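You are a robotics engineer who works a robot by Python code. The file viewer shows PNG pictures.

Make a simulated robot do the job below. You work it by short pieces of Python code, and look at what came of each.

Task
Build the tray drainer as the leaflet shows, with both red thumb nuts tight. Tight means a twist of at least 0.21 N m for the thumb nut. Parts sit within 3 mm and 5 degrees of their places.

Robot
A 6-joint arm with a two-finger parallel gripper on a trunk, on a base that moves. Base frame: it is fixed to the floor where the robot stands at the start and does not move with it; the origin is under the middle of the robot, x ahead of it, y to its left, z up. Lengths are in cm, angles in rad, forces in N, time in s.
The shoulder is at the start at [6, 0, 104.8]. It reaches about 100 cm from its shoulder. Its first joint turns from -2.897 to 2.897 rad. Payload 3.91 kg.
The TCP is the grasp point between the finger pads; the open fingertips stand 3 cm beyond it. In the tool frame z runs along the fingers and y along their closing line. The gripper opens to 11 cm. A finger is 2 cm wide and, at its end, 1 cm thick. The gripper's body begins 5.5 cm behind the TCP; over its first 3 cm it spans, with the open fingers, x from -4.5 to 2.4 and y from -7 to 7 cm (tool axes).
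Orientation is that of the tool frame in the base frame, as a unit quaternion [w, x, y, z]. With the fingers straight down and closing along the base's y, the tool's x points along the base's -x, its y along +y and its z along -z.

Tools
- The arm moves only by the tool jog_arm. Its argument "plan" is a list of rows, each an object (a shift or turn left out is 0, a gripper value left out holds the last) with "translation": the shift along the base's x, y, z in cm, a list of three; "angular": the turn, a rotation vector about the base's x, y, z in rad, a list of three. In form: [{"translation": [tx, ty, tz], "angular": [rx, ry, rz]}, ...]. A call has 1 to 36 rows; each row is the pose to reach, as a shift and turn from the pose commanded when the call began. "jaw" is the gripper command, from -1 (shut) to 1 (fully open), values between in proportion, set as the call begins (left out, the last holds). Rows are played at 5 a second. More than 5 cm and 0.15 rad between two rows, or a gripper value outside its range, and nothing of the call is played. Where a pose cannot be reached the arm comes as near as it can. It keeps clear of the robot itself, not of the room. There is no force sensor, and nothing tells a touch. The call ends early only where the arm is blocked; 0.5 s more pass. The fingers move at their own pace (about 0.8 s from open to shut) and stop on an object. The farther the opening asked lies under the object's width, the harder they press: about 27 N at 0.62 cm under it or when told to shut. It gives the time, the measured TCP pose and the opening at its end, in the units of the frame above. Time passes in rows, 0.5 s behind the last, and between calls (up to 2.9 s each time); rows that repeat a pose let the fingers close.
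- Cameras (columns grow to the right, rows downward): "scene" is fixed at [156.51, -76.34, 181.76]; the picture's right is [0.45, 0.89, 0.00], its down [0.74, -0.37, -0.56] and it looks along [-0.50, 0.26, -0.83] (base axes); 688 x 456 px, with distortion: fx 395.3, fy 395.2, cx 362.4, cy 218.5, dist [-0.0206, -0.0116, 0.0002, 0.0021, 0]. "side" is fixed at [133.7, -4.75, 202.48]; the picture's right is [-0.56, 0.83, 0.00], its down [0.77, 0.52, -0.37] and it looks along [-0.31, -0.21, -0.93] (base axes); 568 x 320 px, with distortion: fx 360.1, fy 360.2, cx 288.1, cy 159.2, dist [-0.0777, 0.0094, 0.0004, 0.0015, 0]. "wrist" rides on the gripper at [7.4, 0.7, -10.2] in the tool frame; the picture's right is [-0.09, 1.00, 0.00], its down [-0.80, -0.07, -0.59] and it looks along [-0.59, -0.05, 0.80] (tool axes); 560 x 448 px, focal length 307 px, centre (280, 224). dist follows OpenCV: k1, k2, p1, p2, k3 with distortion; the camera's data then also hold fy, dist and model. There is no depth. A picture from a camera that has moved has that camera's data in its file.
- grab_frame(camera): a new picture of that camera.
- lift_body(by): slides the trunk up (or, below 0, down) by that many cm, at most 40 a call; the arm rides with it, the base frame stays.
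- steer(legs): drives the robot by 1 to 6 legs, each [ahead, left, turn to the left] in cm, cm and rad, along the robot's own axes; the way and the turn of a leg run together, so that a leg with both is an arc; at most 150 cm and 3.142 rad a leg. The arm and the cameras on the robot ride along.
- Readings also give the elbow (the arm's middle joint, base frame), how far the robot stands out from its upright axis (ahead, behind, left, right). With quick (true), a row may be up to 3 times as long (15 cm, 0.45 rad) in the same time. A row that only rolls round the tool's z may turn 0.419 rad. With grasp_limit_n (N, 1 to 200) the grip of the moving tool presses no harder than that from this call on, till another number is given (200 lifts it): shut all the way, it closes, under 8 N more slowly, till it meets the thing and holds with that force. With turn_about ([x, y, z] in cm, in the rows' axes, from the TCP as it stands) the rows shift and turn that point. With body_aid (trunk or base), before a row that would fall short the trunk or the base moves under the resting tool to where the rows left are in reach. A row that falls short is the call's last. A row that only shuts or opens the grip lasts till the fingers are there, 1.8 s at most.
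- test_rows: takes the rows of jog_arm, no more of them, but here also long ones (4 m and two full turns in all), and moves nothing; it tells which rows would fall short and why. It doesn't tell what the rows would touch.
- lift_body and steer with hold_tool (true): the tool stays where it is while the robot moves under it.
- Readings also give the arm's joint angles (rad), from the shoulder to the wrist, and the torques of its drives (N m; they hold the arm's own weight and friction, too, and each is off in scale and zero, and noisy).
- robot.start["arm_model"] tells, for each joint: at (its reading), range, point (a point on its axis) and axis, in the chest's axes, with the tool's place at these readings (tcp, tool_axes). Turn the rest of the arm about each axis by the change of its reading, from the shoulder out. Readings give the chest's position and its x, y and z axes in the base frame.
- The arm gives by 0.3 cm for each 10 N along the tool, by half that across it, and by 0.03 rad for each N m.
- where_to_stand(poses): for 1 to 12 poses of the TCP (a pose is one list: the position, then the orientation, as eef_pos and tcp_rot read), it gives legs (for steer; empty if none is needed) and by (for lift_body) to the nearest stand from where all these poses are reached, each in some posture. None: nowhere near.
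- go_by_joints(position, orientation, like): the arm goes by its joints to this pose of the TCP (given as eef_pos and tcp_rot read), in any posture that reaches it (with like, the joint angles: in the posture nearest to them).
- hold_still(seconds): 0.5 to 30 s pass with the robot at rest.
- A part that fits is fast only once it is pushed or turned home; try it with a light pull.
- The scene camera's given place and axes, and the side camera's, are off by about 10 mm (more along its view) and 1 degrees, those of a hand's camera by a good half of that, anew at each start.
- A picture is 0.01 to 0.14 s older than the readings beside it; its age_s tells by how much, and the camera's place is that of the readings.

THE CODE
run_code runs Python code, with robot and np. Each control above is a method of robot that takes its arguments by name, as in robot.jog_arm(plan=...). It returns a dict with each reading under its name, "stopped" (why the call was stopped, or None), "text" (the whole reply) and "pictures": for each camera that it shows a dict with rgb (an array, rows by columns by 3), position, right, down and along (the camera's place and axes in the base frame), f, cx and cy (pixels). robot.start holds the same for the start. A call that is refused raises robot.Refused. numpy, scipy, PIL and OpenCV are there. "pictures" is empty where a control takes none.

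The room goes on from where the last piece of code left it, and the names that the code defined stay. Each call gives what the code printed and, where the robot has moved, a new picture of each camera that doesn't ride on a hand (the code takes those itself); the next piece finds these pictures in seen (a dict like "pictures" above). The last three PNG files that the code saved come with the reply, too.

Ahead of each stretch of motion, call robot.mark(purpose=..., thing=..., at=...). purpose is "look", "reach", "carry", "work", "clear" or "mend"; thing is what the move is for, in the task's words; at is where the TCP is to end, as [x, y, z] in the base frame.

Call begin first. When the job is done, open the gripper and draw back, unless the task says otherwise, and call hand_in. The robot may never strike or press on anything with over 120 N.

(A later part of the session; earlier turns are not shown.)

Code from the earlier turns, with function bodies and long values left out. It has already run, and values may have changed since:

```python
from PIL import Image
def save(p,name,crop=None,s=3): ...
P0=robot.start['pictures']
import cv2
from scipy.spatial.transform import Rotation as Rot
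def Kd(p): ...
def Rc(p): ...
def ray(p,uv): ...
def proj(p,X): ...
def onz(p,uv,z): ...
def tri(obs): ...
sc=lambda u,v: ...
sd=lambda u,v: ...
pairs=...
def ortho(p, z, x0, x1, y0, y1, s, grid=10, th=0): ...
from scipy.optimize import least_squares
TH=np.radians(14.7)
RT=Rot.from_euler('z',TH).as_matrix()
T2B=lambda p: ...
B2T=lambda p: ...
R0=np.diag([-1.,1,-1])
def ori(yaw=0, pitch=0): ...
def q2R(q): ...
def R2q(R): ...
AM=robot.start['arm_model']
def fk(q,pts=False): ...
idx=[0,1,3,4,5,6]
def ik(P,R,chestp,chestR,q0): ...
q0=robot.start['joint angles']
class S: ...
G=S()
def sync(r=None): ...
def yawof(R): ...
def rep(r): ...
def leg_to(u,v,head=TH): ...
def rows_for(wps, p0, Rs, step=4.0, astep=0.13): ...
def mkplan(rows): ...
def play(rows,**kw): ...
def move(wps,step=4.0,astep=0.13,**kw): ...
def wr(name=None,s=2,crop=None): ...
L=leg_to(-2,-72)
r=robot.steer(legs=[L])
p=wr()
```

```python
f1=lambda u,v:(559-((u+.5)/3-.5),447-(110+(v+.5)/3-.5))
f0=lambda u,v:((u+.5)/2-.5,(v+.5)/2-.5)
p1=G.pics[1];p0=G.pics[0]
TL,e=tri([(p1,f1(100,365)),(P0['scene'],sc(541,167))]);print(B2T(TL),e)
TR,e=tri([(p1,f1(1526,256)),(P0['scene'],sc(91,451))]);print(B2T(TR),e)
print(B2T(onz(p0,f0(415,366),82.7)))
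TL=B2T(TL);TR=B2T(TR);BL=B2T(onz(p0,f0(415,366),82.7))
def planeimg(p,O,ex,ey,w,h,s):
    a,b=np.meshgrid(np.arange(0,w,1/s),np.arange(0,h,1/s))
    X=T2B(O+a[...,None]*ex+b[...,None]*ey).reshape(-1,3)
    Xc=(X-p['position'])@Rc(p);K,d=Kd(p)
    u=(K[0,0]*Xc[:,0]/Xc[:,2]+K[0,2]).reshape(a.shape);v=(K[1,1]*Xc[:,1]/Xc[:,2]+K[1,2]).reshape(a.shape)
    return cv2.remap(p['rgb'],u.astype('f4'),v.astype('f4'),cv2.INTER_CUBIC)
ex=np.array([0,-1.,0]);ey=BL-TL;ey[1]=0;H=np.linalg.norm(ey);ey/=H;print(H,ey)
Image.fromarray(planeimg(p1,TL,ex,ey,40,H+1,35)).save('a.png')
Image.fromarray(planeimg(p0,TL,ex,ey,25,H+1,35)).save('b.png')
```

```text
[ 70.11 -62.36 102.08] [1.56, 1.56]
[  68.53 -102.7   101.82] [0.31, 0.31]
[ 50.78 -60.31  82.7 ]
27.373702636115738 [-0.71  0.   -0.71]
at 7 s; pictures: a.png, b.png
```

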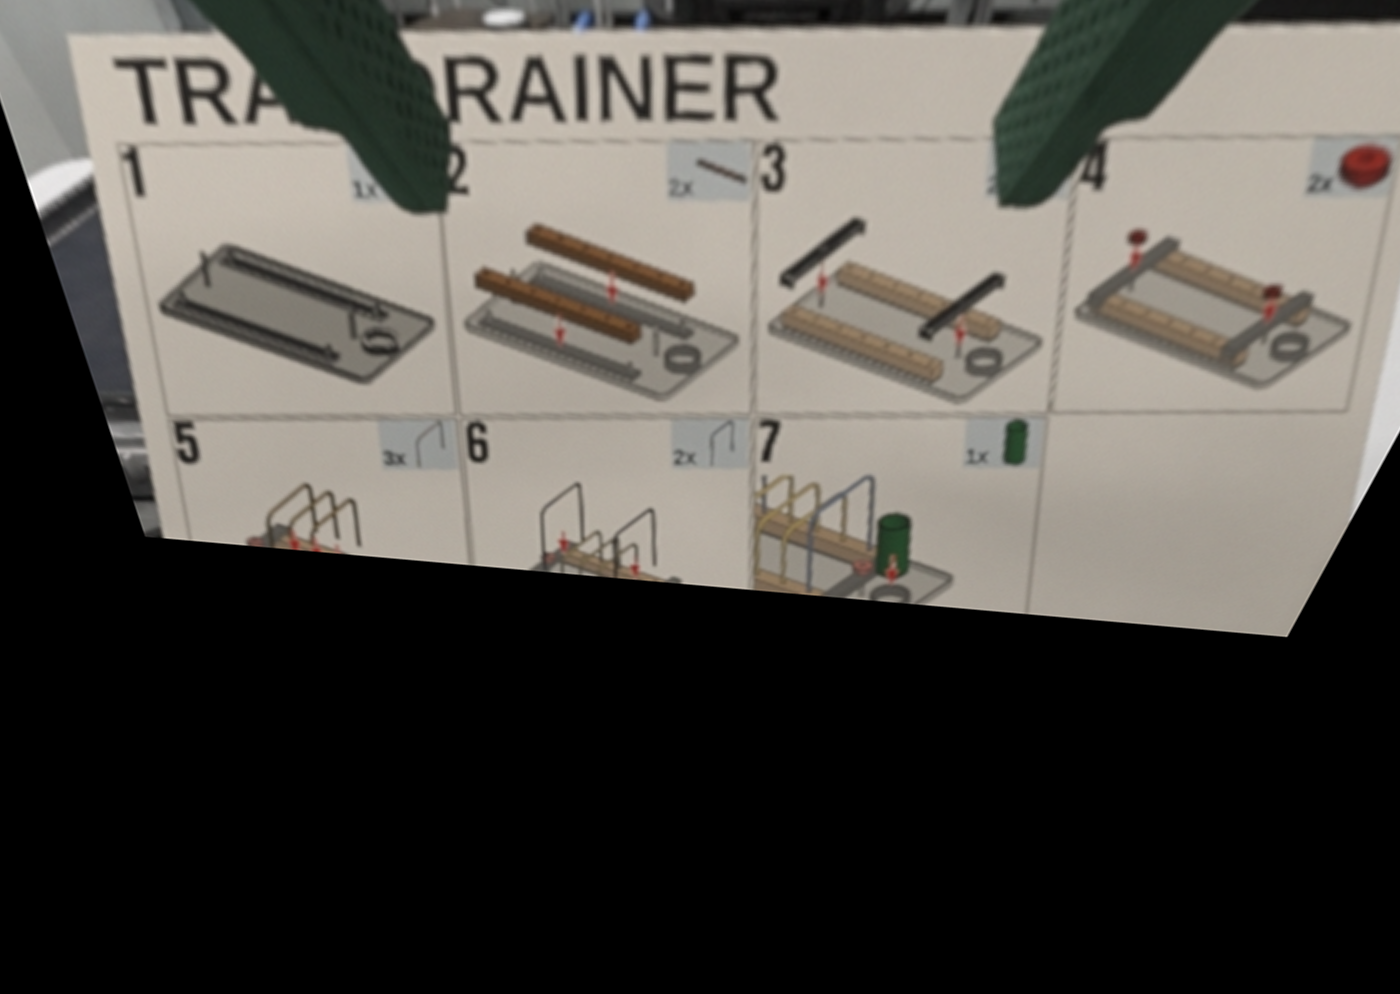

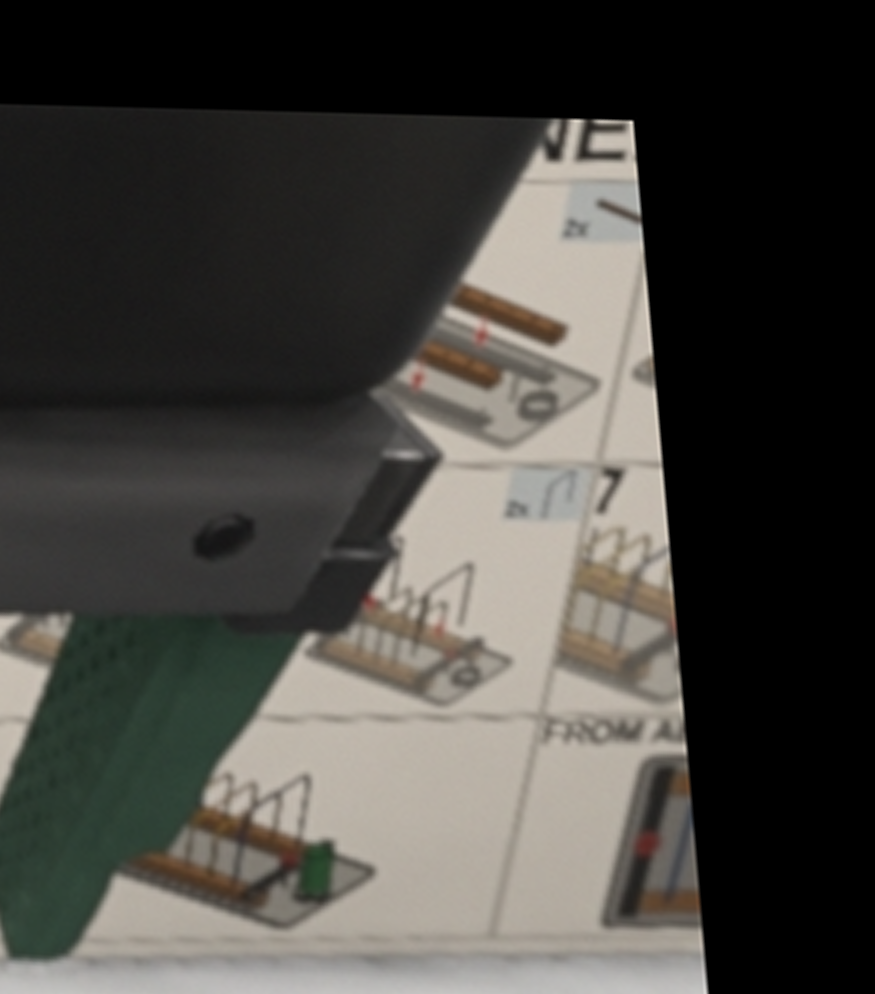

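```python
ws=P0['wrist']
print({a:b for a,b in p0.items() if a!='rgb'})
print({a:b for a,b in p1.items() if a!='rgb'})
X,e=tri([(ws,f0(265,449)),(p0,f0(1088,374))]);print('strip corner wrist-wrist',B2T(X),e)
X,e=tri([(P0['scene'],sc(797,88)),(P0['side'],sd(1206,376))]);print('strip corner fixed',B2T(X),e)
X,e=tri([(ws,f0(420,198)),(p0,f0(755,157))]);print('leg foot',B2T(X),e)
def tips(tcp,R,gap): return np.array([tcp+R@[0,s*(gap/2+.5),3] for s in (-1,1)])
def mark(p,X,name,crop,s):
    im=np.array(Image.fromarray(p['rgb']).crop(crop).resize((int((crop[2]-crop[0])*s),int((crop[3]-crop[1])*s)),Image.LANCZOS))
    for u,v in proj(p,X):
        cv2.drawMarker(im,(int(round((u-crop[0]+.5)*s-.5)),int(round((v-crop[1]+.5)*s-.5))),(255,0,255),0,9,1)
    if name: Image.fromarray(im).save(name)
    return im
X=tips(np.array(G.r['eef_pos']),q2R(G.r['tcp_rot']),11)
mark(seen['scene'],X,'a.png',(190,60,380,260),5)
mark(seen['side'],X,'b.png',(170,0,330,140),6)
mark(P0['side'],tips(np.array(robot.start['eef_pos']),q2R(robot.start['tcp_rot']),11),'c.png',(420,40,568,170),6)
```

```text
{'position': array([ 48.26, -40.74, 110.18]), 'right': array([-0.17,  0.98, -0.  ]), 'down': array([0.79, 0.14, 0.59]), 'along': array([ 0.59,  0.1 , -0.8 ]), 'f': 306.6, 'cx': 280.0, 'cy': 224.0, 'age_s': 0.071, 'tcp': array([ 55.6 , -39.59,  99.88]), 'Rt': array([[-0.97, -0.26, -0.  ],
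       [-0.26,  0.97, -0.  ],
       [ 0.  , -0.  , -1.  ]]), 'gap': 10.99}
{'position': array([ 64.31, -68.55, 107.9 ]), 'right': array([-0.19,  0.98,  0.05]), 'down': array([0.29, 0.  , 0.96]), 'along': array([ 0.94,  0.19, -0.28]), 'f': 306.6, 'cx': 280.0, 'cy': 224.0, 'age_s': 0.076, 'tcp': array([ 76.18, -65.94, 103.96]), 'Rt': array([[-0.77, -0.26,  0.58],
       [-0.21,  0.97,  0.15],
       [-0.6 , -0.  , -0.8 ]]), 'gap': 10.99}
strip corner wrist-wrist [ 59.92 -18.2   74.26] [0.36, 0.36]
strip corner fixed [ 64.44 -21.53  84.43] [0.67, 0.67]
leg foot [ 60.68 -21.45  -0.64] [0.15, 0.15]
at 7 s; pictures: a.png, b.png, c.png
```

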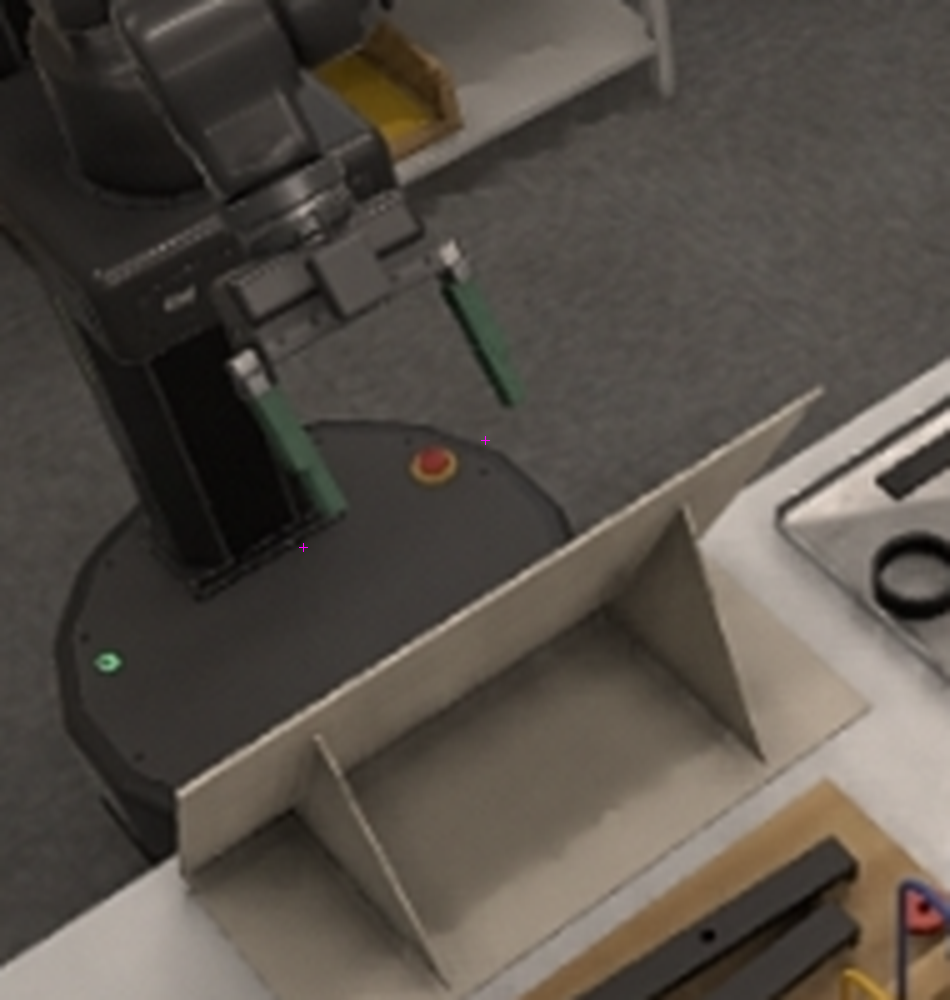

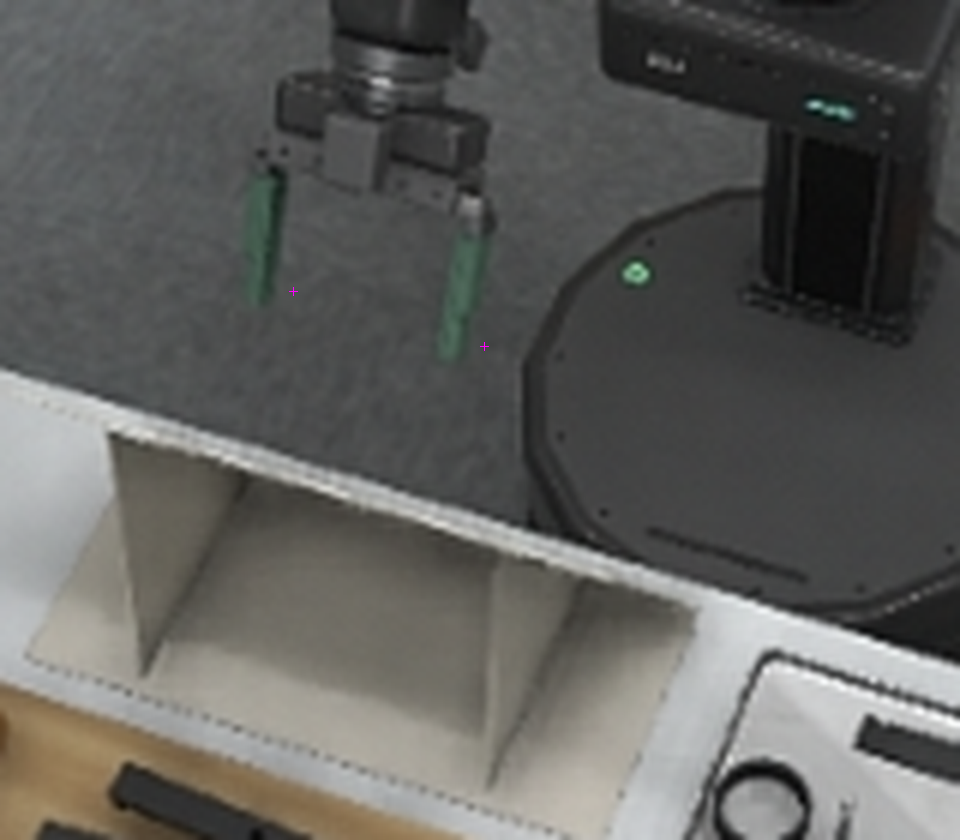

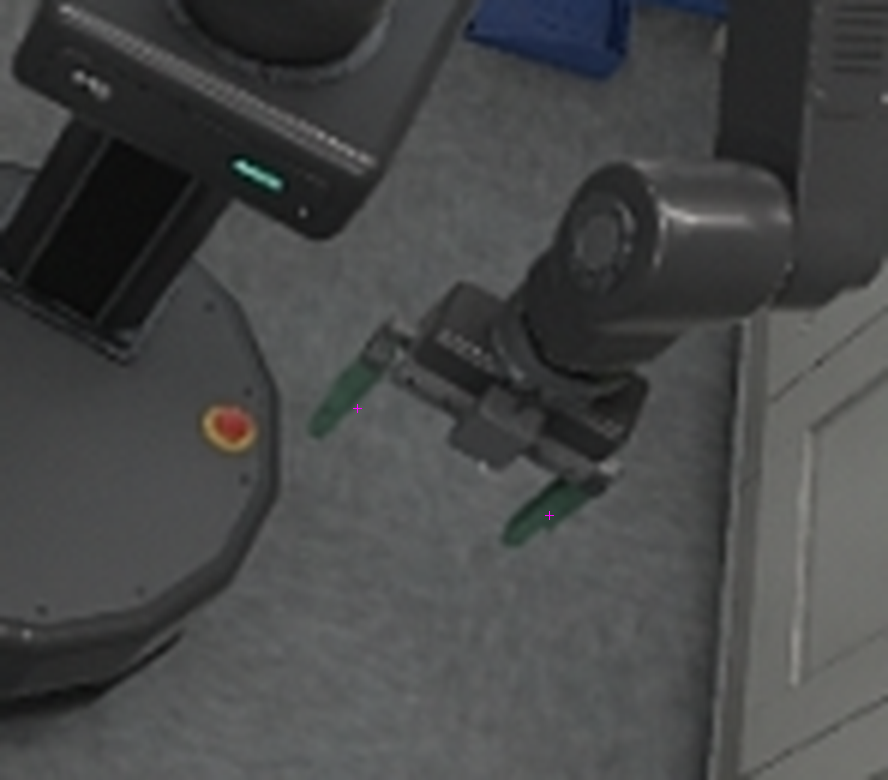

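```python
S0=P0['scene'];D0=P0['side']
def corr(p,d):
    q=dict(p);R=Rc(p);q['position']=np.array(p['position'])+R@d[:3];R=R@Rot.from_rotvec(d[3:]).as_matrix()
    q['right'],q['down'],q['along']=R.T; return q
def kind(p): return {688:'scene',568:'side',560:'wrist'}[p['rgb'].shape[1]]
CAL={'scene':np.zeros(6),'side':np.zeros(6),'wrist':np.zeros(6)}
C=lambda p: corr(p,CAL[kind(p)])
OBS={}  # name -> list of (pic,uv,sigma)
FIX=[]  # (pic,uv,X,sigma)
def ob(n,p,uv,s=0.7): OBS.setdefault(n,[]).append((p,np.array(uv,float),s))
for k,(a,b) in pairs.items():
    if k in('stand top1','standtop2'): continue
    ob(k,S0,sc(*a));ob(k,D0,sd(*b))
ob('TL',p1,f1(100,365),1);ob('TL',S0,sc(541,167))
ob('TR',p1,f1(1526,256),1);ob('TR',S0,sc(91,451));ob('TR',D0,sd(392,88),1.5)
ob('stripNL',ws,f0(265,449),1);ob('stripNL',p0,f0(1088,374),1);ob('stripNL',S0,sc(794,89),1);ob('stripNL',D0,sd(1206,376),1)
ob('stripNR',p0,f0(617,406),1);ob('stripNR',S0,sc(578,233),1);ob('stripNR',D0,sd(897,275),1)
ob('stud2 base',p0,f0(1018,479),1.5);ob('stud2 top',p0,f0(1071,534),1.5);ob('stud1 base',p0,f0(639,502),1.5)
ob('nut1',ws,f0(22,776),2)
ob('leg',ws,f0(420,198),2);ob('leg',p0,f0(755,157),2)
cu=lambda c,s,u,v:(c[0]+(u+.5)/s-.5,c[1]+(v+.5)/s-.5)
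X=tips(np.array(G.r['eef_pos']),q2R(G.r['tcp_rot']),11)
FIX+=[(seen['scene'],cu((190,60),5,334,513),X[0],1),(seen['scene'],cu((190,60),5,513,403),X[1],1),(seen['side'],cu((170,0),6,259,304),X[0],1),(seen['side'],cu((170,0),6,449,360),X[1],1)]
X=tips(np.array(robot.start['eef_pos']),q2R(robot.start['tcp_rot']),11)
FIX+=[(D0,cu((420,40),6,317,432),X[0],1),(D0,cu((420,40),6,510,541),X[1],1)]
PT={}
def fproj(p,X):
    Xc=(X-p['position'])@np.array([p['right'],p['down'],p['along']]).T
    a=Xc[...,0]/Xc[...,2];b=Xc[...,1]/Xc[...,2]
    if 'dist' in p:
        d=p['dist'];r2=a*a+b*b;f=1+d[0]*r2+d[1]*r2*r2
        a,b=a*f+2*d[2]*a*b+d[3]*(r2+2*a*a),b*f+d[2]*(r2+2*b*b)+2*d[3]*a*b
    return np.stack([p['f']*a+p['cx'],p.get('fy',p['f'])*b+p['cy']],-1)
def BA(verbose=True):
    names=[n for n in OBS if len(OBS[n])>1];ks=list(CAL)
    x0=np.r_[np.concatenate([CAL[k] for k in ks]),np.concatenate([tri([(C(p),uv) for p,uv,s in OBS[n]])[0] for n in names])]
    pri=np.r_[[1,1,2]+[.017]*3,[1,1,2]+[.017]*3,[.6,.6,.8]+[.011]*3]
    def f(x,split=False):
        cal={k:x[6*i:6*i+6] for i,k in enumerate(ks)};cache={}
        def cp(p):
            if id(p) not in cache: cache[id(p)]=corr(p,cal[kind(p)])
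            return cache[id(p)]
        res=[x[:18]/pri];per={}
        for i,n in enumerate(names):
            per[n]=[(fproj(cp(p),x[18+3*i:21+3*i])-uv) for p,uv,s in OBS[n]]
            res+=[e/o[2] for e,o in zip(per[n],OBS[n])]
        per['FIX']=[(fproj(cp(p),X)-uv) for p,uv,X,s in FIX]
        res+=[e/o[3] for e,o in zip(per['FIX'],FIX)]
        return per if split else np.concatenate(res)
    s=least_squares(f,x0,loss='soft_l1',x_scale='jac')
    for i,k in enumerate(ks): CAL[k]=s.x[6*i:6*i+6];print(k,CAL[k][:3],np.degrees(CAL[k][3:]))
    per=f(s.x,True)
    for i,n in enumerate(names):
        PT[n]=B2T(s.x[18+3*i:21+3*i])
        if verbose: print(n,PT[n],[round(float(np.linalg.norm(e)),1) for e in per[n]])
    print('FIX',[round(float(np.linalg.norm(e)),1) for e in per['FIX']])
BA()
```

```text
scene [-0.2   0.58 -0.69] [-0.82 -0.75  0.14]
side [ 0.5  -0.52  0.19] [ 0.18  0.74 -0.18]
wrist [-0.05 -0.47 -1.59] [-0.05 -0.21  0.61]
board NE [ 76.22 -69.67  75.84] [0.5, 0.7]
board SE [111.85 -69.85  75.55] [0.0, 0.0]
board SW [ 111.68 -115.48   75.77] [0.0, 0.0]
board NW [  75.73 -115.44   75.27] [0.0, 0.0]
nut1 [ 87.97 -72.18  76.84] [0.4, 0.6, 1.6]
nut2 [ 93.92 -94.9   77.57] [0.1, 0.2]
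bar1 [ 81.28 -83.61  78.06] [0.0, 0.1]
bar2 [ 85.84 -86.59  78.41] [0.0, 0.0]
ring [ 67.77 -54.15  76.74] [0.0, 0.1]
stand base1 [ 73.18 -63.36  74.89] [0.2, 0.2]
stand base2 [  73.13 -105.05   74.99] [0.0, 0.1]
railA1 [  79.18 -109.85   78.45] [0.1, 0.1]
railA7 [ 108.1  -110.     78.56] [0.0, 0.0]
railB1 [  80.33 -104.5    78.29] [0.0, 0.0]
railB7 [ 109.12 -100.4    78.66] [0.0, 0.0]
cup [101.23 -94.83  86.05] [0.0, 0.0]
stud1 base [ 67.72 -48.52  74.67] [0.3, 0.2, 0.9]
stud1 top [ 67.9  -48.71  81.15] [0.0, 0.0]
stud2 base [ 67.98 -19.5   74.9 ] [0.1, 0.1, 0.2]
stud2 top [ 67.75 -19.63  81.04] [0.3, 0.2, 0.2]
speck [117.32 -76.98  75.24] [0.2, 0.2]
TL [ 69.29 -63.27 101.17] [0.2, 0.3]
TR [  68.94 -105.    101.13] [0.4, 0.2, 30.3]
stripNL [ 58.79 -18.12  75.15] [0.4, 0.4, 0.8, 1.2]
stripNR [ 58.33 -49.82  75.07] [0.3, 0.6, 1.0]
leg [ 59.66 -21.11  -0.17] [0.5, 0.5]
FIX [0.5, 0.5, 0.2, 0.0, 0.6, 1.0]
at 7 s; pictures: none, as the robot has not moved
```

```python
del OBS['TR'][2]
robot.mark(purpose='look',thing='leaflet',at=[float(x) for x in T2B((53,-84,91))])
move([((53,-84,91),ori(0,17))])
p2=wr()
Image.fromarray(p2['rgb'][::-1,::-1][110:]).resize((1680,1014),Image.LANCZOS).save('a.png')
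TL=PT['TL'];ey=np.array([55.0,TL[1],74.4])-TL;H=np.linalg.norm(ey);ey/=H
Image.fromarray(planeimg(C(p2),TL+ey*10,ex,ey,42,H-9,40)).save('b.png')
```

```text
t 8.3 TCP(T) [ 52.75 -83.92  91.33] cmd [ 53. -84.  91.] yaw -0.1 zaxis [0.291, 0.0, -0.957] gap 10.99 stop None
   q [0.105, 0.689, 0.0, 1.71, 0.073, 0.449, -0.164] tq [0.59, -18.39, -0.88, -4.69, -0.78, -0.14, 0.08]
pic 2
at 8 s; pictures: scene, side, a.png, b.png
```

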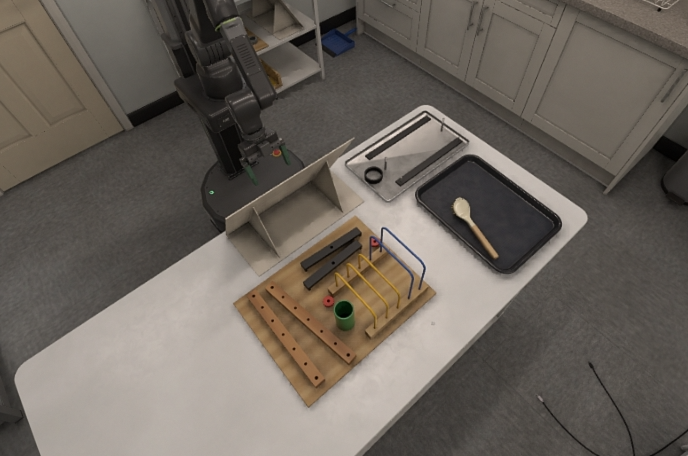

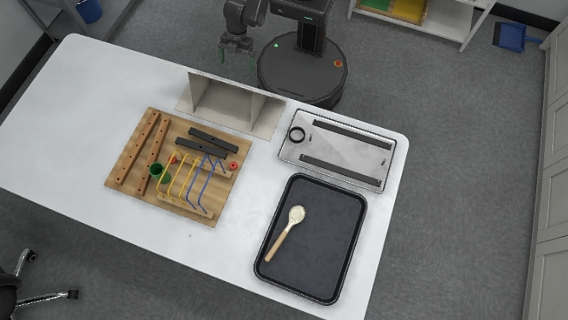

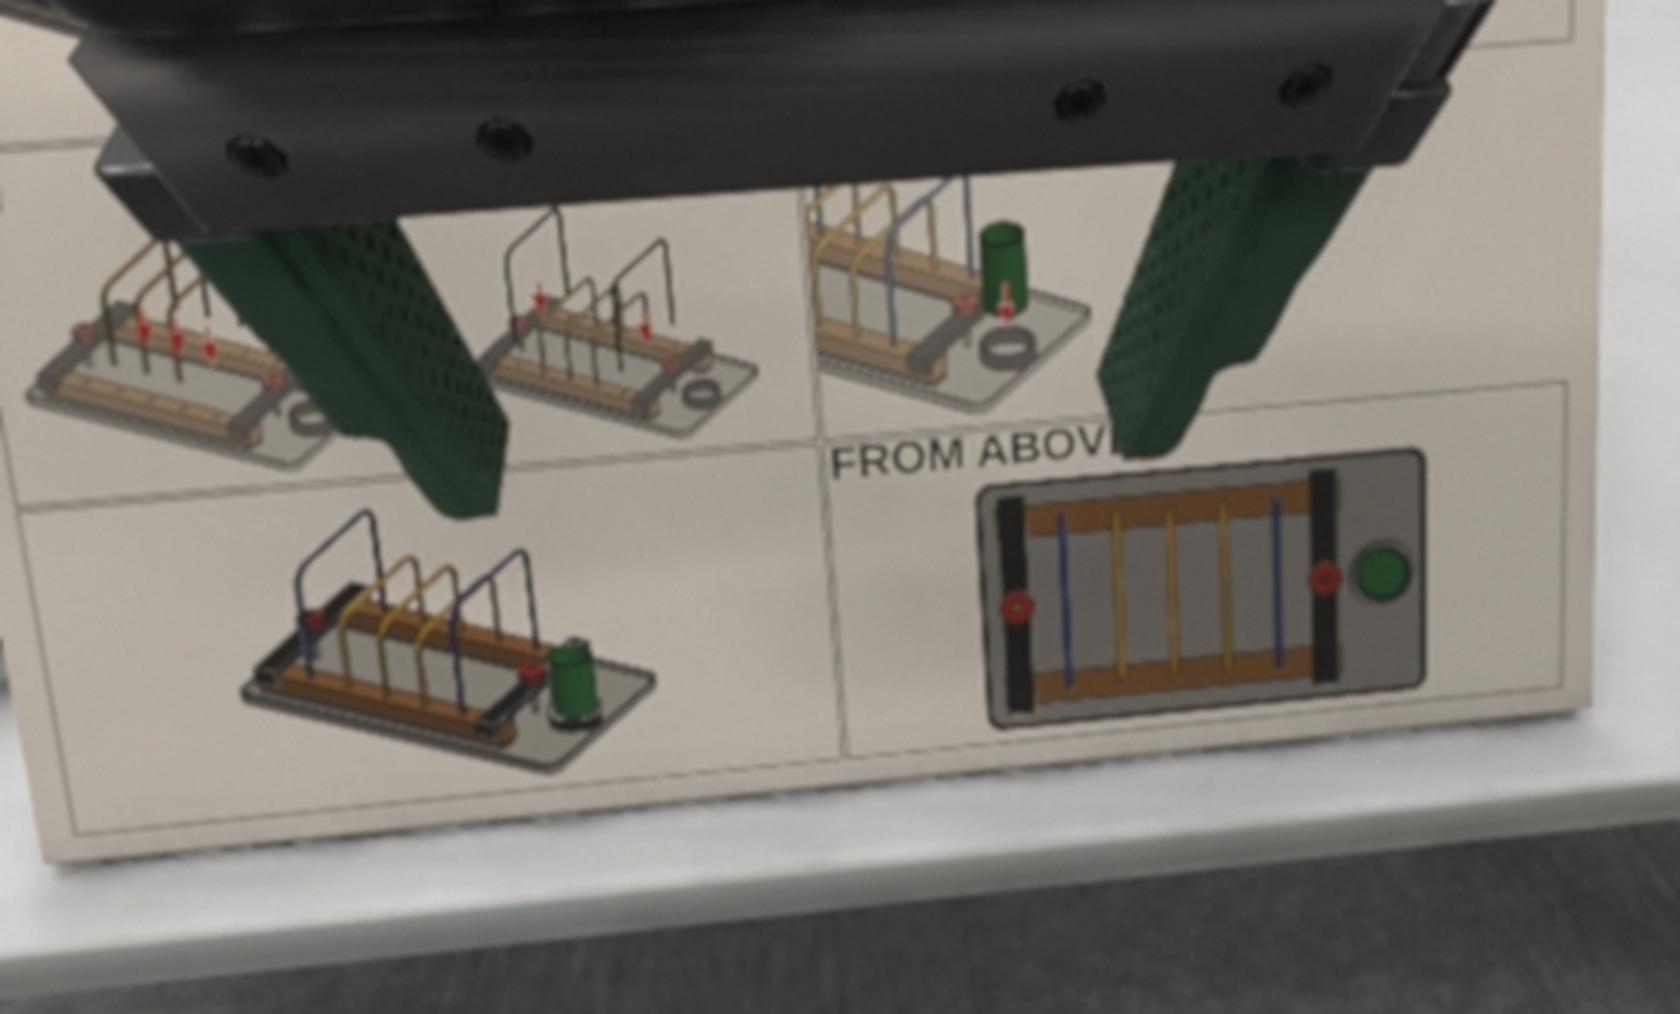

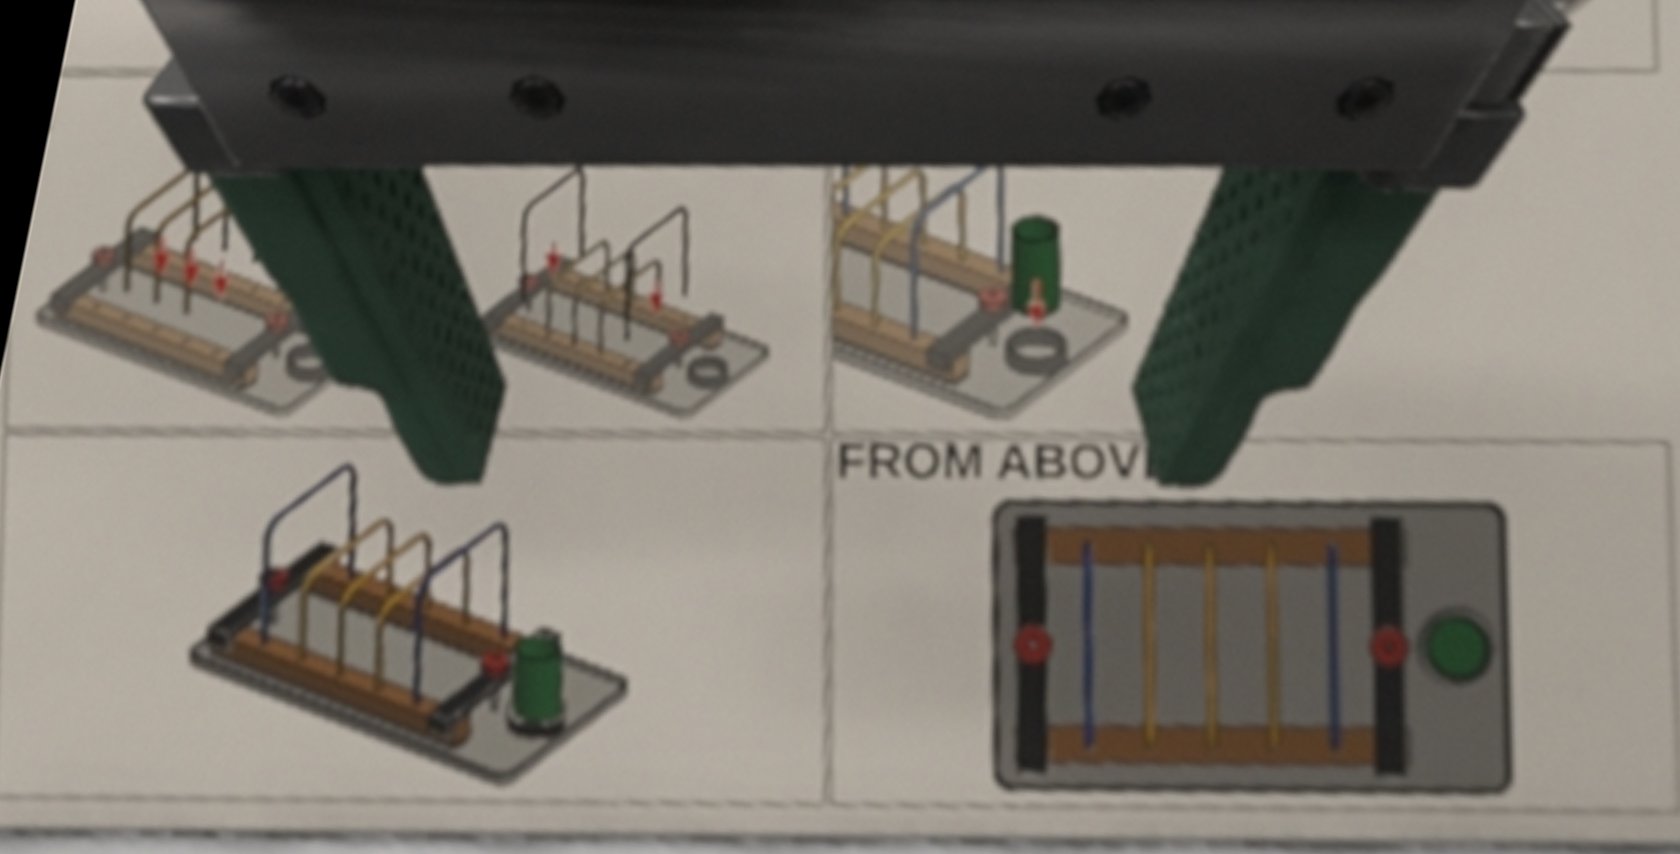

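```python
# nominal hand-eye from the start picture; lets me read the resting TCP pose from each wrist picture
Rt0=q2R(robot.start['tcp_rot']);HE_R=Rt0.T@Rc(ws);HE_t=Rt0.T@(ws['position']-np.array(robot.start['eef_pos']))
print(HE_t,np.round(HE_R.T,4).tolist())
def tcpof(p):
    R=Rc(p)@HE_R.T; return np.array(p['position'])-R@HE_t,R
for p in G.pics: print(B2T(tcpof(p)[0]),B2T(p['tcp']))
def segd(a,b,c,d):
    t=np.linspace(0,1,40)[:,None];A=a+(b-a)*t;B=c+(d-c)*t
    return np.min(np.linalg.norm(A[:,None]-B[None],axis=-1))
def clear(p,R,st,h):
    cp=T2B([st[0],st[1],h]);q,e=ik(T2B(p),R,cp,RT,q0)
    _,_,pts=fk(q,True);pts=[B2T(cp+RT@x) for x in pts]
    a,b=PT['TL'],PT['TR']
    return e,q[[1,3]],[round(segd(pts[i],pts[j],a,b),1) for i,j in((1,3),(3,4),(4,5),(5,6))]
for st,h in [((26,-73.4),104.8),((26,-73.4),112),((30,-73.4),104.8),((30,-73.4),112),((33,-73.4),112)]:
    print(st,h)
    for nm,p,y in [('railA',(93.6,-110,79),0),('railB',(94.7,-102.4,79),0),('bar1',(81.3,-83.6,79),90),('bar2',(85.8,-86.6,79),90),('nut2',(94,-95,79),0),('nut1',(88,-72,79),0),('cup',(101,-95,85),0),('hoopY',(100,-90,87),0),('stud1',(67.7,-48.6,80),0),('stud1hi',(67.7,-55,108),0)]:
        print('   ',nm,clear(p,ori(y),st,h))
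```

```text
[  7.53   0.78 -10.3 ] [[-0.09, 0.9959, 0.0006], [-0.801, -0.072, -0.5943], [-0.5918, -0.0539, 0.8043]]
[ 43.87 -52.39  99.88] [ 43.73 -52.4   99.88]
[ 57.03 -83.37 104.23] [ 56.95 -83.11 103.96]
[ 53.06 -84.13  91.39] [ 52.75 -83.92  91.33]
(26, -73.4) 104.8
    railA (0.0, array([1.35, 0.66]), [np.float64(16.9), np.float64(11.3), np.float64(11.3), np.float64(25.2)])
    railB (0.0, array([1.29, 0.8 ]), [np.float64(18.5), np.float64(12.9), np.float64(12.9), np.float64(25.8)])
    bar1 (0.0, array([1.01, 1.53]), [np.float64(26.3), np.float64(18.5), np.float64(9.2), np.float64(12.3)])
    bar2 (0.0, array([1.07, 1.36]), [np.float64(24.7), np.float64(16.9), np.float64(11.8), np.float64(16.8)])
    nut2 (0.0, array([1.22, 0.96]), [np.float64(20.3), np.float64(14.1), np.float64(14.0), np.float64(25.0)])
    nut1 (0.0, array([1.08, 1.34]), [np.float64(24.6), np.float64(16.7), np.float64(12.6), np.float64(18.9)])
    cup (0.0, array([1.28, 0.63]), [np.float64(18.5), np.float64(16.3), np.float64(16.3), np.float64(32.0)])
    hoopY (0.0, array([1.19, 0.76]), [np.float64(21.0), np.float64(17.9), np.float64(17.9), np.float64(30.9)])
    stud1 (0.0, array([0.92, 1.75]), [np.float64(32.0), np.float64(28.0), np.float64(14.7), np.float64(14.8)])
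    stud1hi (0.0, array([0.32, 1.66]), [np.float64(37.4), np.float64(43.8), np.float64(28.6), np.float64(22.0)])
(26, -73.4) 112
    railA (0.0, array([1.47, 0.6 ]), [np.float64(19.3), np.float64(13.0), np.float64(13.0), np.float64(25.2)])
    railB (0.0, array([1.41, 0.75]), [np.float64(21.0), np.float64(14.7), np.float64(14.7), np.float64(25.8)])
    bar1 (0.0, array([1.16, 1.49]), [np.float64(28.1), np.float64(20.0), np.float64(10.1), np.float64(12.3)])
    bar2 (0.0, array([1.21, 1.32]), [np.float64(26.8), np.float64(18.7), np.float64(13.0), np.float64(16.8)])
    nut2 (0.0, array([1.35, 0.91]), [np.float64(22.8), np.float64(16.1), np.float64(15.7), np.float64(25.0)])
    nut1 (0.0, array([1.22, 1.3 ]), [np.float64(26.7), np.float64(18.5), np.float64(13.9), np.float64(18.9)])
    cup (0.0, array([1.38, 0.61]), [np.float64(21.7), np.float64(18.4), np.float64(18.4), np.float64(32.0)])
    hoopY (0.0, array([1.3 , 0.75]), [np.float64(24.3), np.float64(20.3), np.float64(20.3), np.float64(30.9)])
    stud1 (0.0, array([1.1 , 1.71]), [np.float64(33.5), np.float64(28.9), np.float64(14.8), np.float64(14.8)])
    stud1hi (0.0, array([0.43, 1.76]), [np.float64(38.8), np.float64(46.7), np.float64(28.6), np.float64(22.0)])
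(30, -73.4) 104.8
    railA (0.0, array([1.27, 0.84]), [np.float64(18.0), np.float64(14.0), np.float64(14.0), np.float64(25.2)])
    railB (0.0, array([1.22, 0.97]), [np.float64(19.0), np.float64(15.5), np.float64(15.4), np.float64(25.8)])
    bar1 (0.0, array([0.97, 1.66]), [np.float64(24.7), np.float64(19.6), np.float64(9.9), np.float64(12.3)])
    bar2 (0.0, array([1.02, 1.49]), [np.float64(23.5), np.float64(18.4), np.float64(12.9), np.float64(16.8)])
    nut2 (0.0, array([1.16, 1.12]), [np.float64(20.3), np.float64(16.5), np.float64(16.1), np.float64(25.0)])
    nut1 (0.0, array([1.03, 1.48]), [np.float64(23.4), np.float64(18.3), np.float64(13.7), np.float64(18.9)])
    cup (0.0, array([1.19, 0.83]), [np.float64(19.5), np.float64(19.1), np.float64(19.1), np.float64(32.0)])
    hoopY (0.0, array([1.11, 0.94]), [np.float64(21.4), np.float64(20.5), np.float64(20.5), np.float64(30.9)])
    stud1 (0.0, array([0.9 , 1.85]), [np.float64(29.7), np.float64(28.1), np.float64(14.7), np.float64(14.8)])
    stud1hi (0.0, array([0.24, 1.75]), [np.float64(33.5), np.float64(43.7), np.float64(28.6), np.float64(22.0)])
(30, -73.4) 112
    railA (0.0, array([1.4 , 0.79]), [np.float64(20.8), np.float64(15.8), np.float64(15.8), np.float64(25.2)])
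    railB (0.0, array([1.35, 0.92]), [np.float64(21.9), np.float64(17.5), np.float64(17.2), np.float64(25.8)])
    bar1 (0.0, array([1.14, 1.61]), [np.float64(26.7), np.float64(21.2), np.float64(10.7), np.float64(12.3)])
    bar2 (0.0, array([1.17, 1.45]), [np.float64(25.9), np.float64(20.4), np.float64(14.0), np.float64(16.8)])
    nut2 (0.0, array([1.29, 1.07]), [np.float64(23.1), np.float64(18.6), np.float64(17.8), np.float64(25.0)])
    nut1 (0.0, array([1.18, 1.43]), [np.float64(25.8), np.float64(20.2), np.float64(15.0), np.float64(18.9)])
    cup (0.0, array([1.3 , 0.82]), [np.float64(22.9), np.float64(21.4), np.float64(21.4), np.float64(32.0)])
    hoopY (0.0, array([1.22, 0.94]), [np.float64(24.8), np.float64(23.1), np.float64(23.0), np.float64(30.9)])
    stud1 (0.0, array([1.08, 1.81]), [np.float64(31.4), np.float64(29.2), np.float64(14.8), np.float64(14.8)])
    stud1hi (0.0, array([0.36, 1.86]), [np.float64(35.0), np.float64(46.8), np.float64(28.6), np.float64(22.0)])
(33, -73.4) 112
    railA (0.0, array([1.35, 0.91]), [np.float64(21.2), np.float64(17.8), np.float64(17.5), np.float64(25.2)])
    railB (0.0, array([1.3 , 1.04]), [np.float64(22.0), np.float64(19.3), np.float64(18.8), np.float64(25.8)])
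    bar1 (0.0, array([1.12, 1.7 ]), [np.float64(25.4), np.float64(22.2), np.float64(11.2), np.float64(12.3)])
    bar2 (0.0, array([1.15, 1.55]), [np.float64(24.9), np.float64(21.6), np.float64(14.6), np.float64(16.8)])
    nut2 (0.0, array([1.25, 1.18]), [np.float64(22.9), np.float64(20.4), np.float64(19.2), np.float64(25.0)])
    nut1 (0.0, array([1.15, 1.53]), [np.float64(24.9), np.float64(21.5), np.float64(15.8), np.float64(18.9)])
    cup (0.0, array([1.24, 0.95]), [np.float64(23.0), np.float64(23.4), np.float64(23.4), np.float64(32.0)])
    hoopY (0.0, array([1.17, 1.06]), [np.float64(24.6), np.float64(24.9), np.float64(24.6), np.float64(30.9)])
    stud1 (0.0, array([1.08, 1.87]), [np.float64(29.8), np.float64(29.4), np.float64(14.8), np.float64(14.8)])
    stud1hi (0.0, array([0.31, 1.92]), [np.float64(32.2), np.float64(46.8), np.float64(28.6), np.float64(22.0)])
at 8 s; pictures: none, as the robot has not moved
```

```python
print(onz(C(D0),cu((420,40),6,30,15),86.8),onz(C(D0),cu((420,40),6,365,170),86.8))
def avg(cam,n=8):
    ps=[robot.grab_frame(camera=cam)['pictures'][cam] for i in range(n)]
    q=dict(ps[-1]);q['rgb']=np.clip(np.mean([p['rgb'].astype('f4') for p in ps],0)+.5,0,255).astype('u1');q['all']=[p['position'] for p in ps]
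    return q
SA=avg('scene');DA=avg('side')
save(SA,'a.png',(228,205,442,412),6)
save(DA,'b.png',(98,100,258,232),8)
save(SA,'c.png',(338,100,476,208),9)
w=avg('wrist',3);print(w['all'])
```

```text
[ 18.63 -12.87  86.8 ] [16.87 11.48 86.8 ]
[array([ 62.62, -69.78,  99.06]), array([ 62.62, -69.78,  99.06]), array([ 62.62, -69.78,  99.06])]
at 8 s; pictures: a.png, b.png, c.png
```

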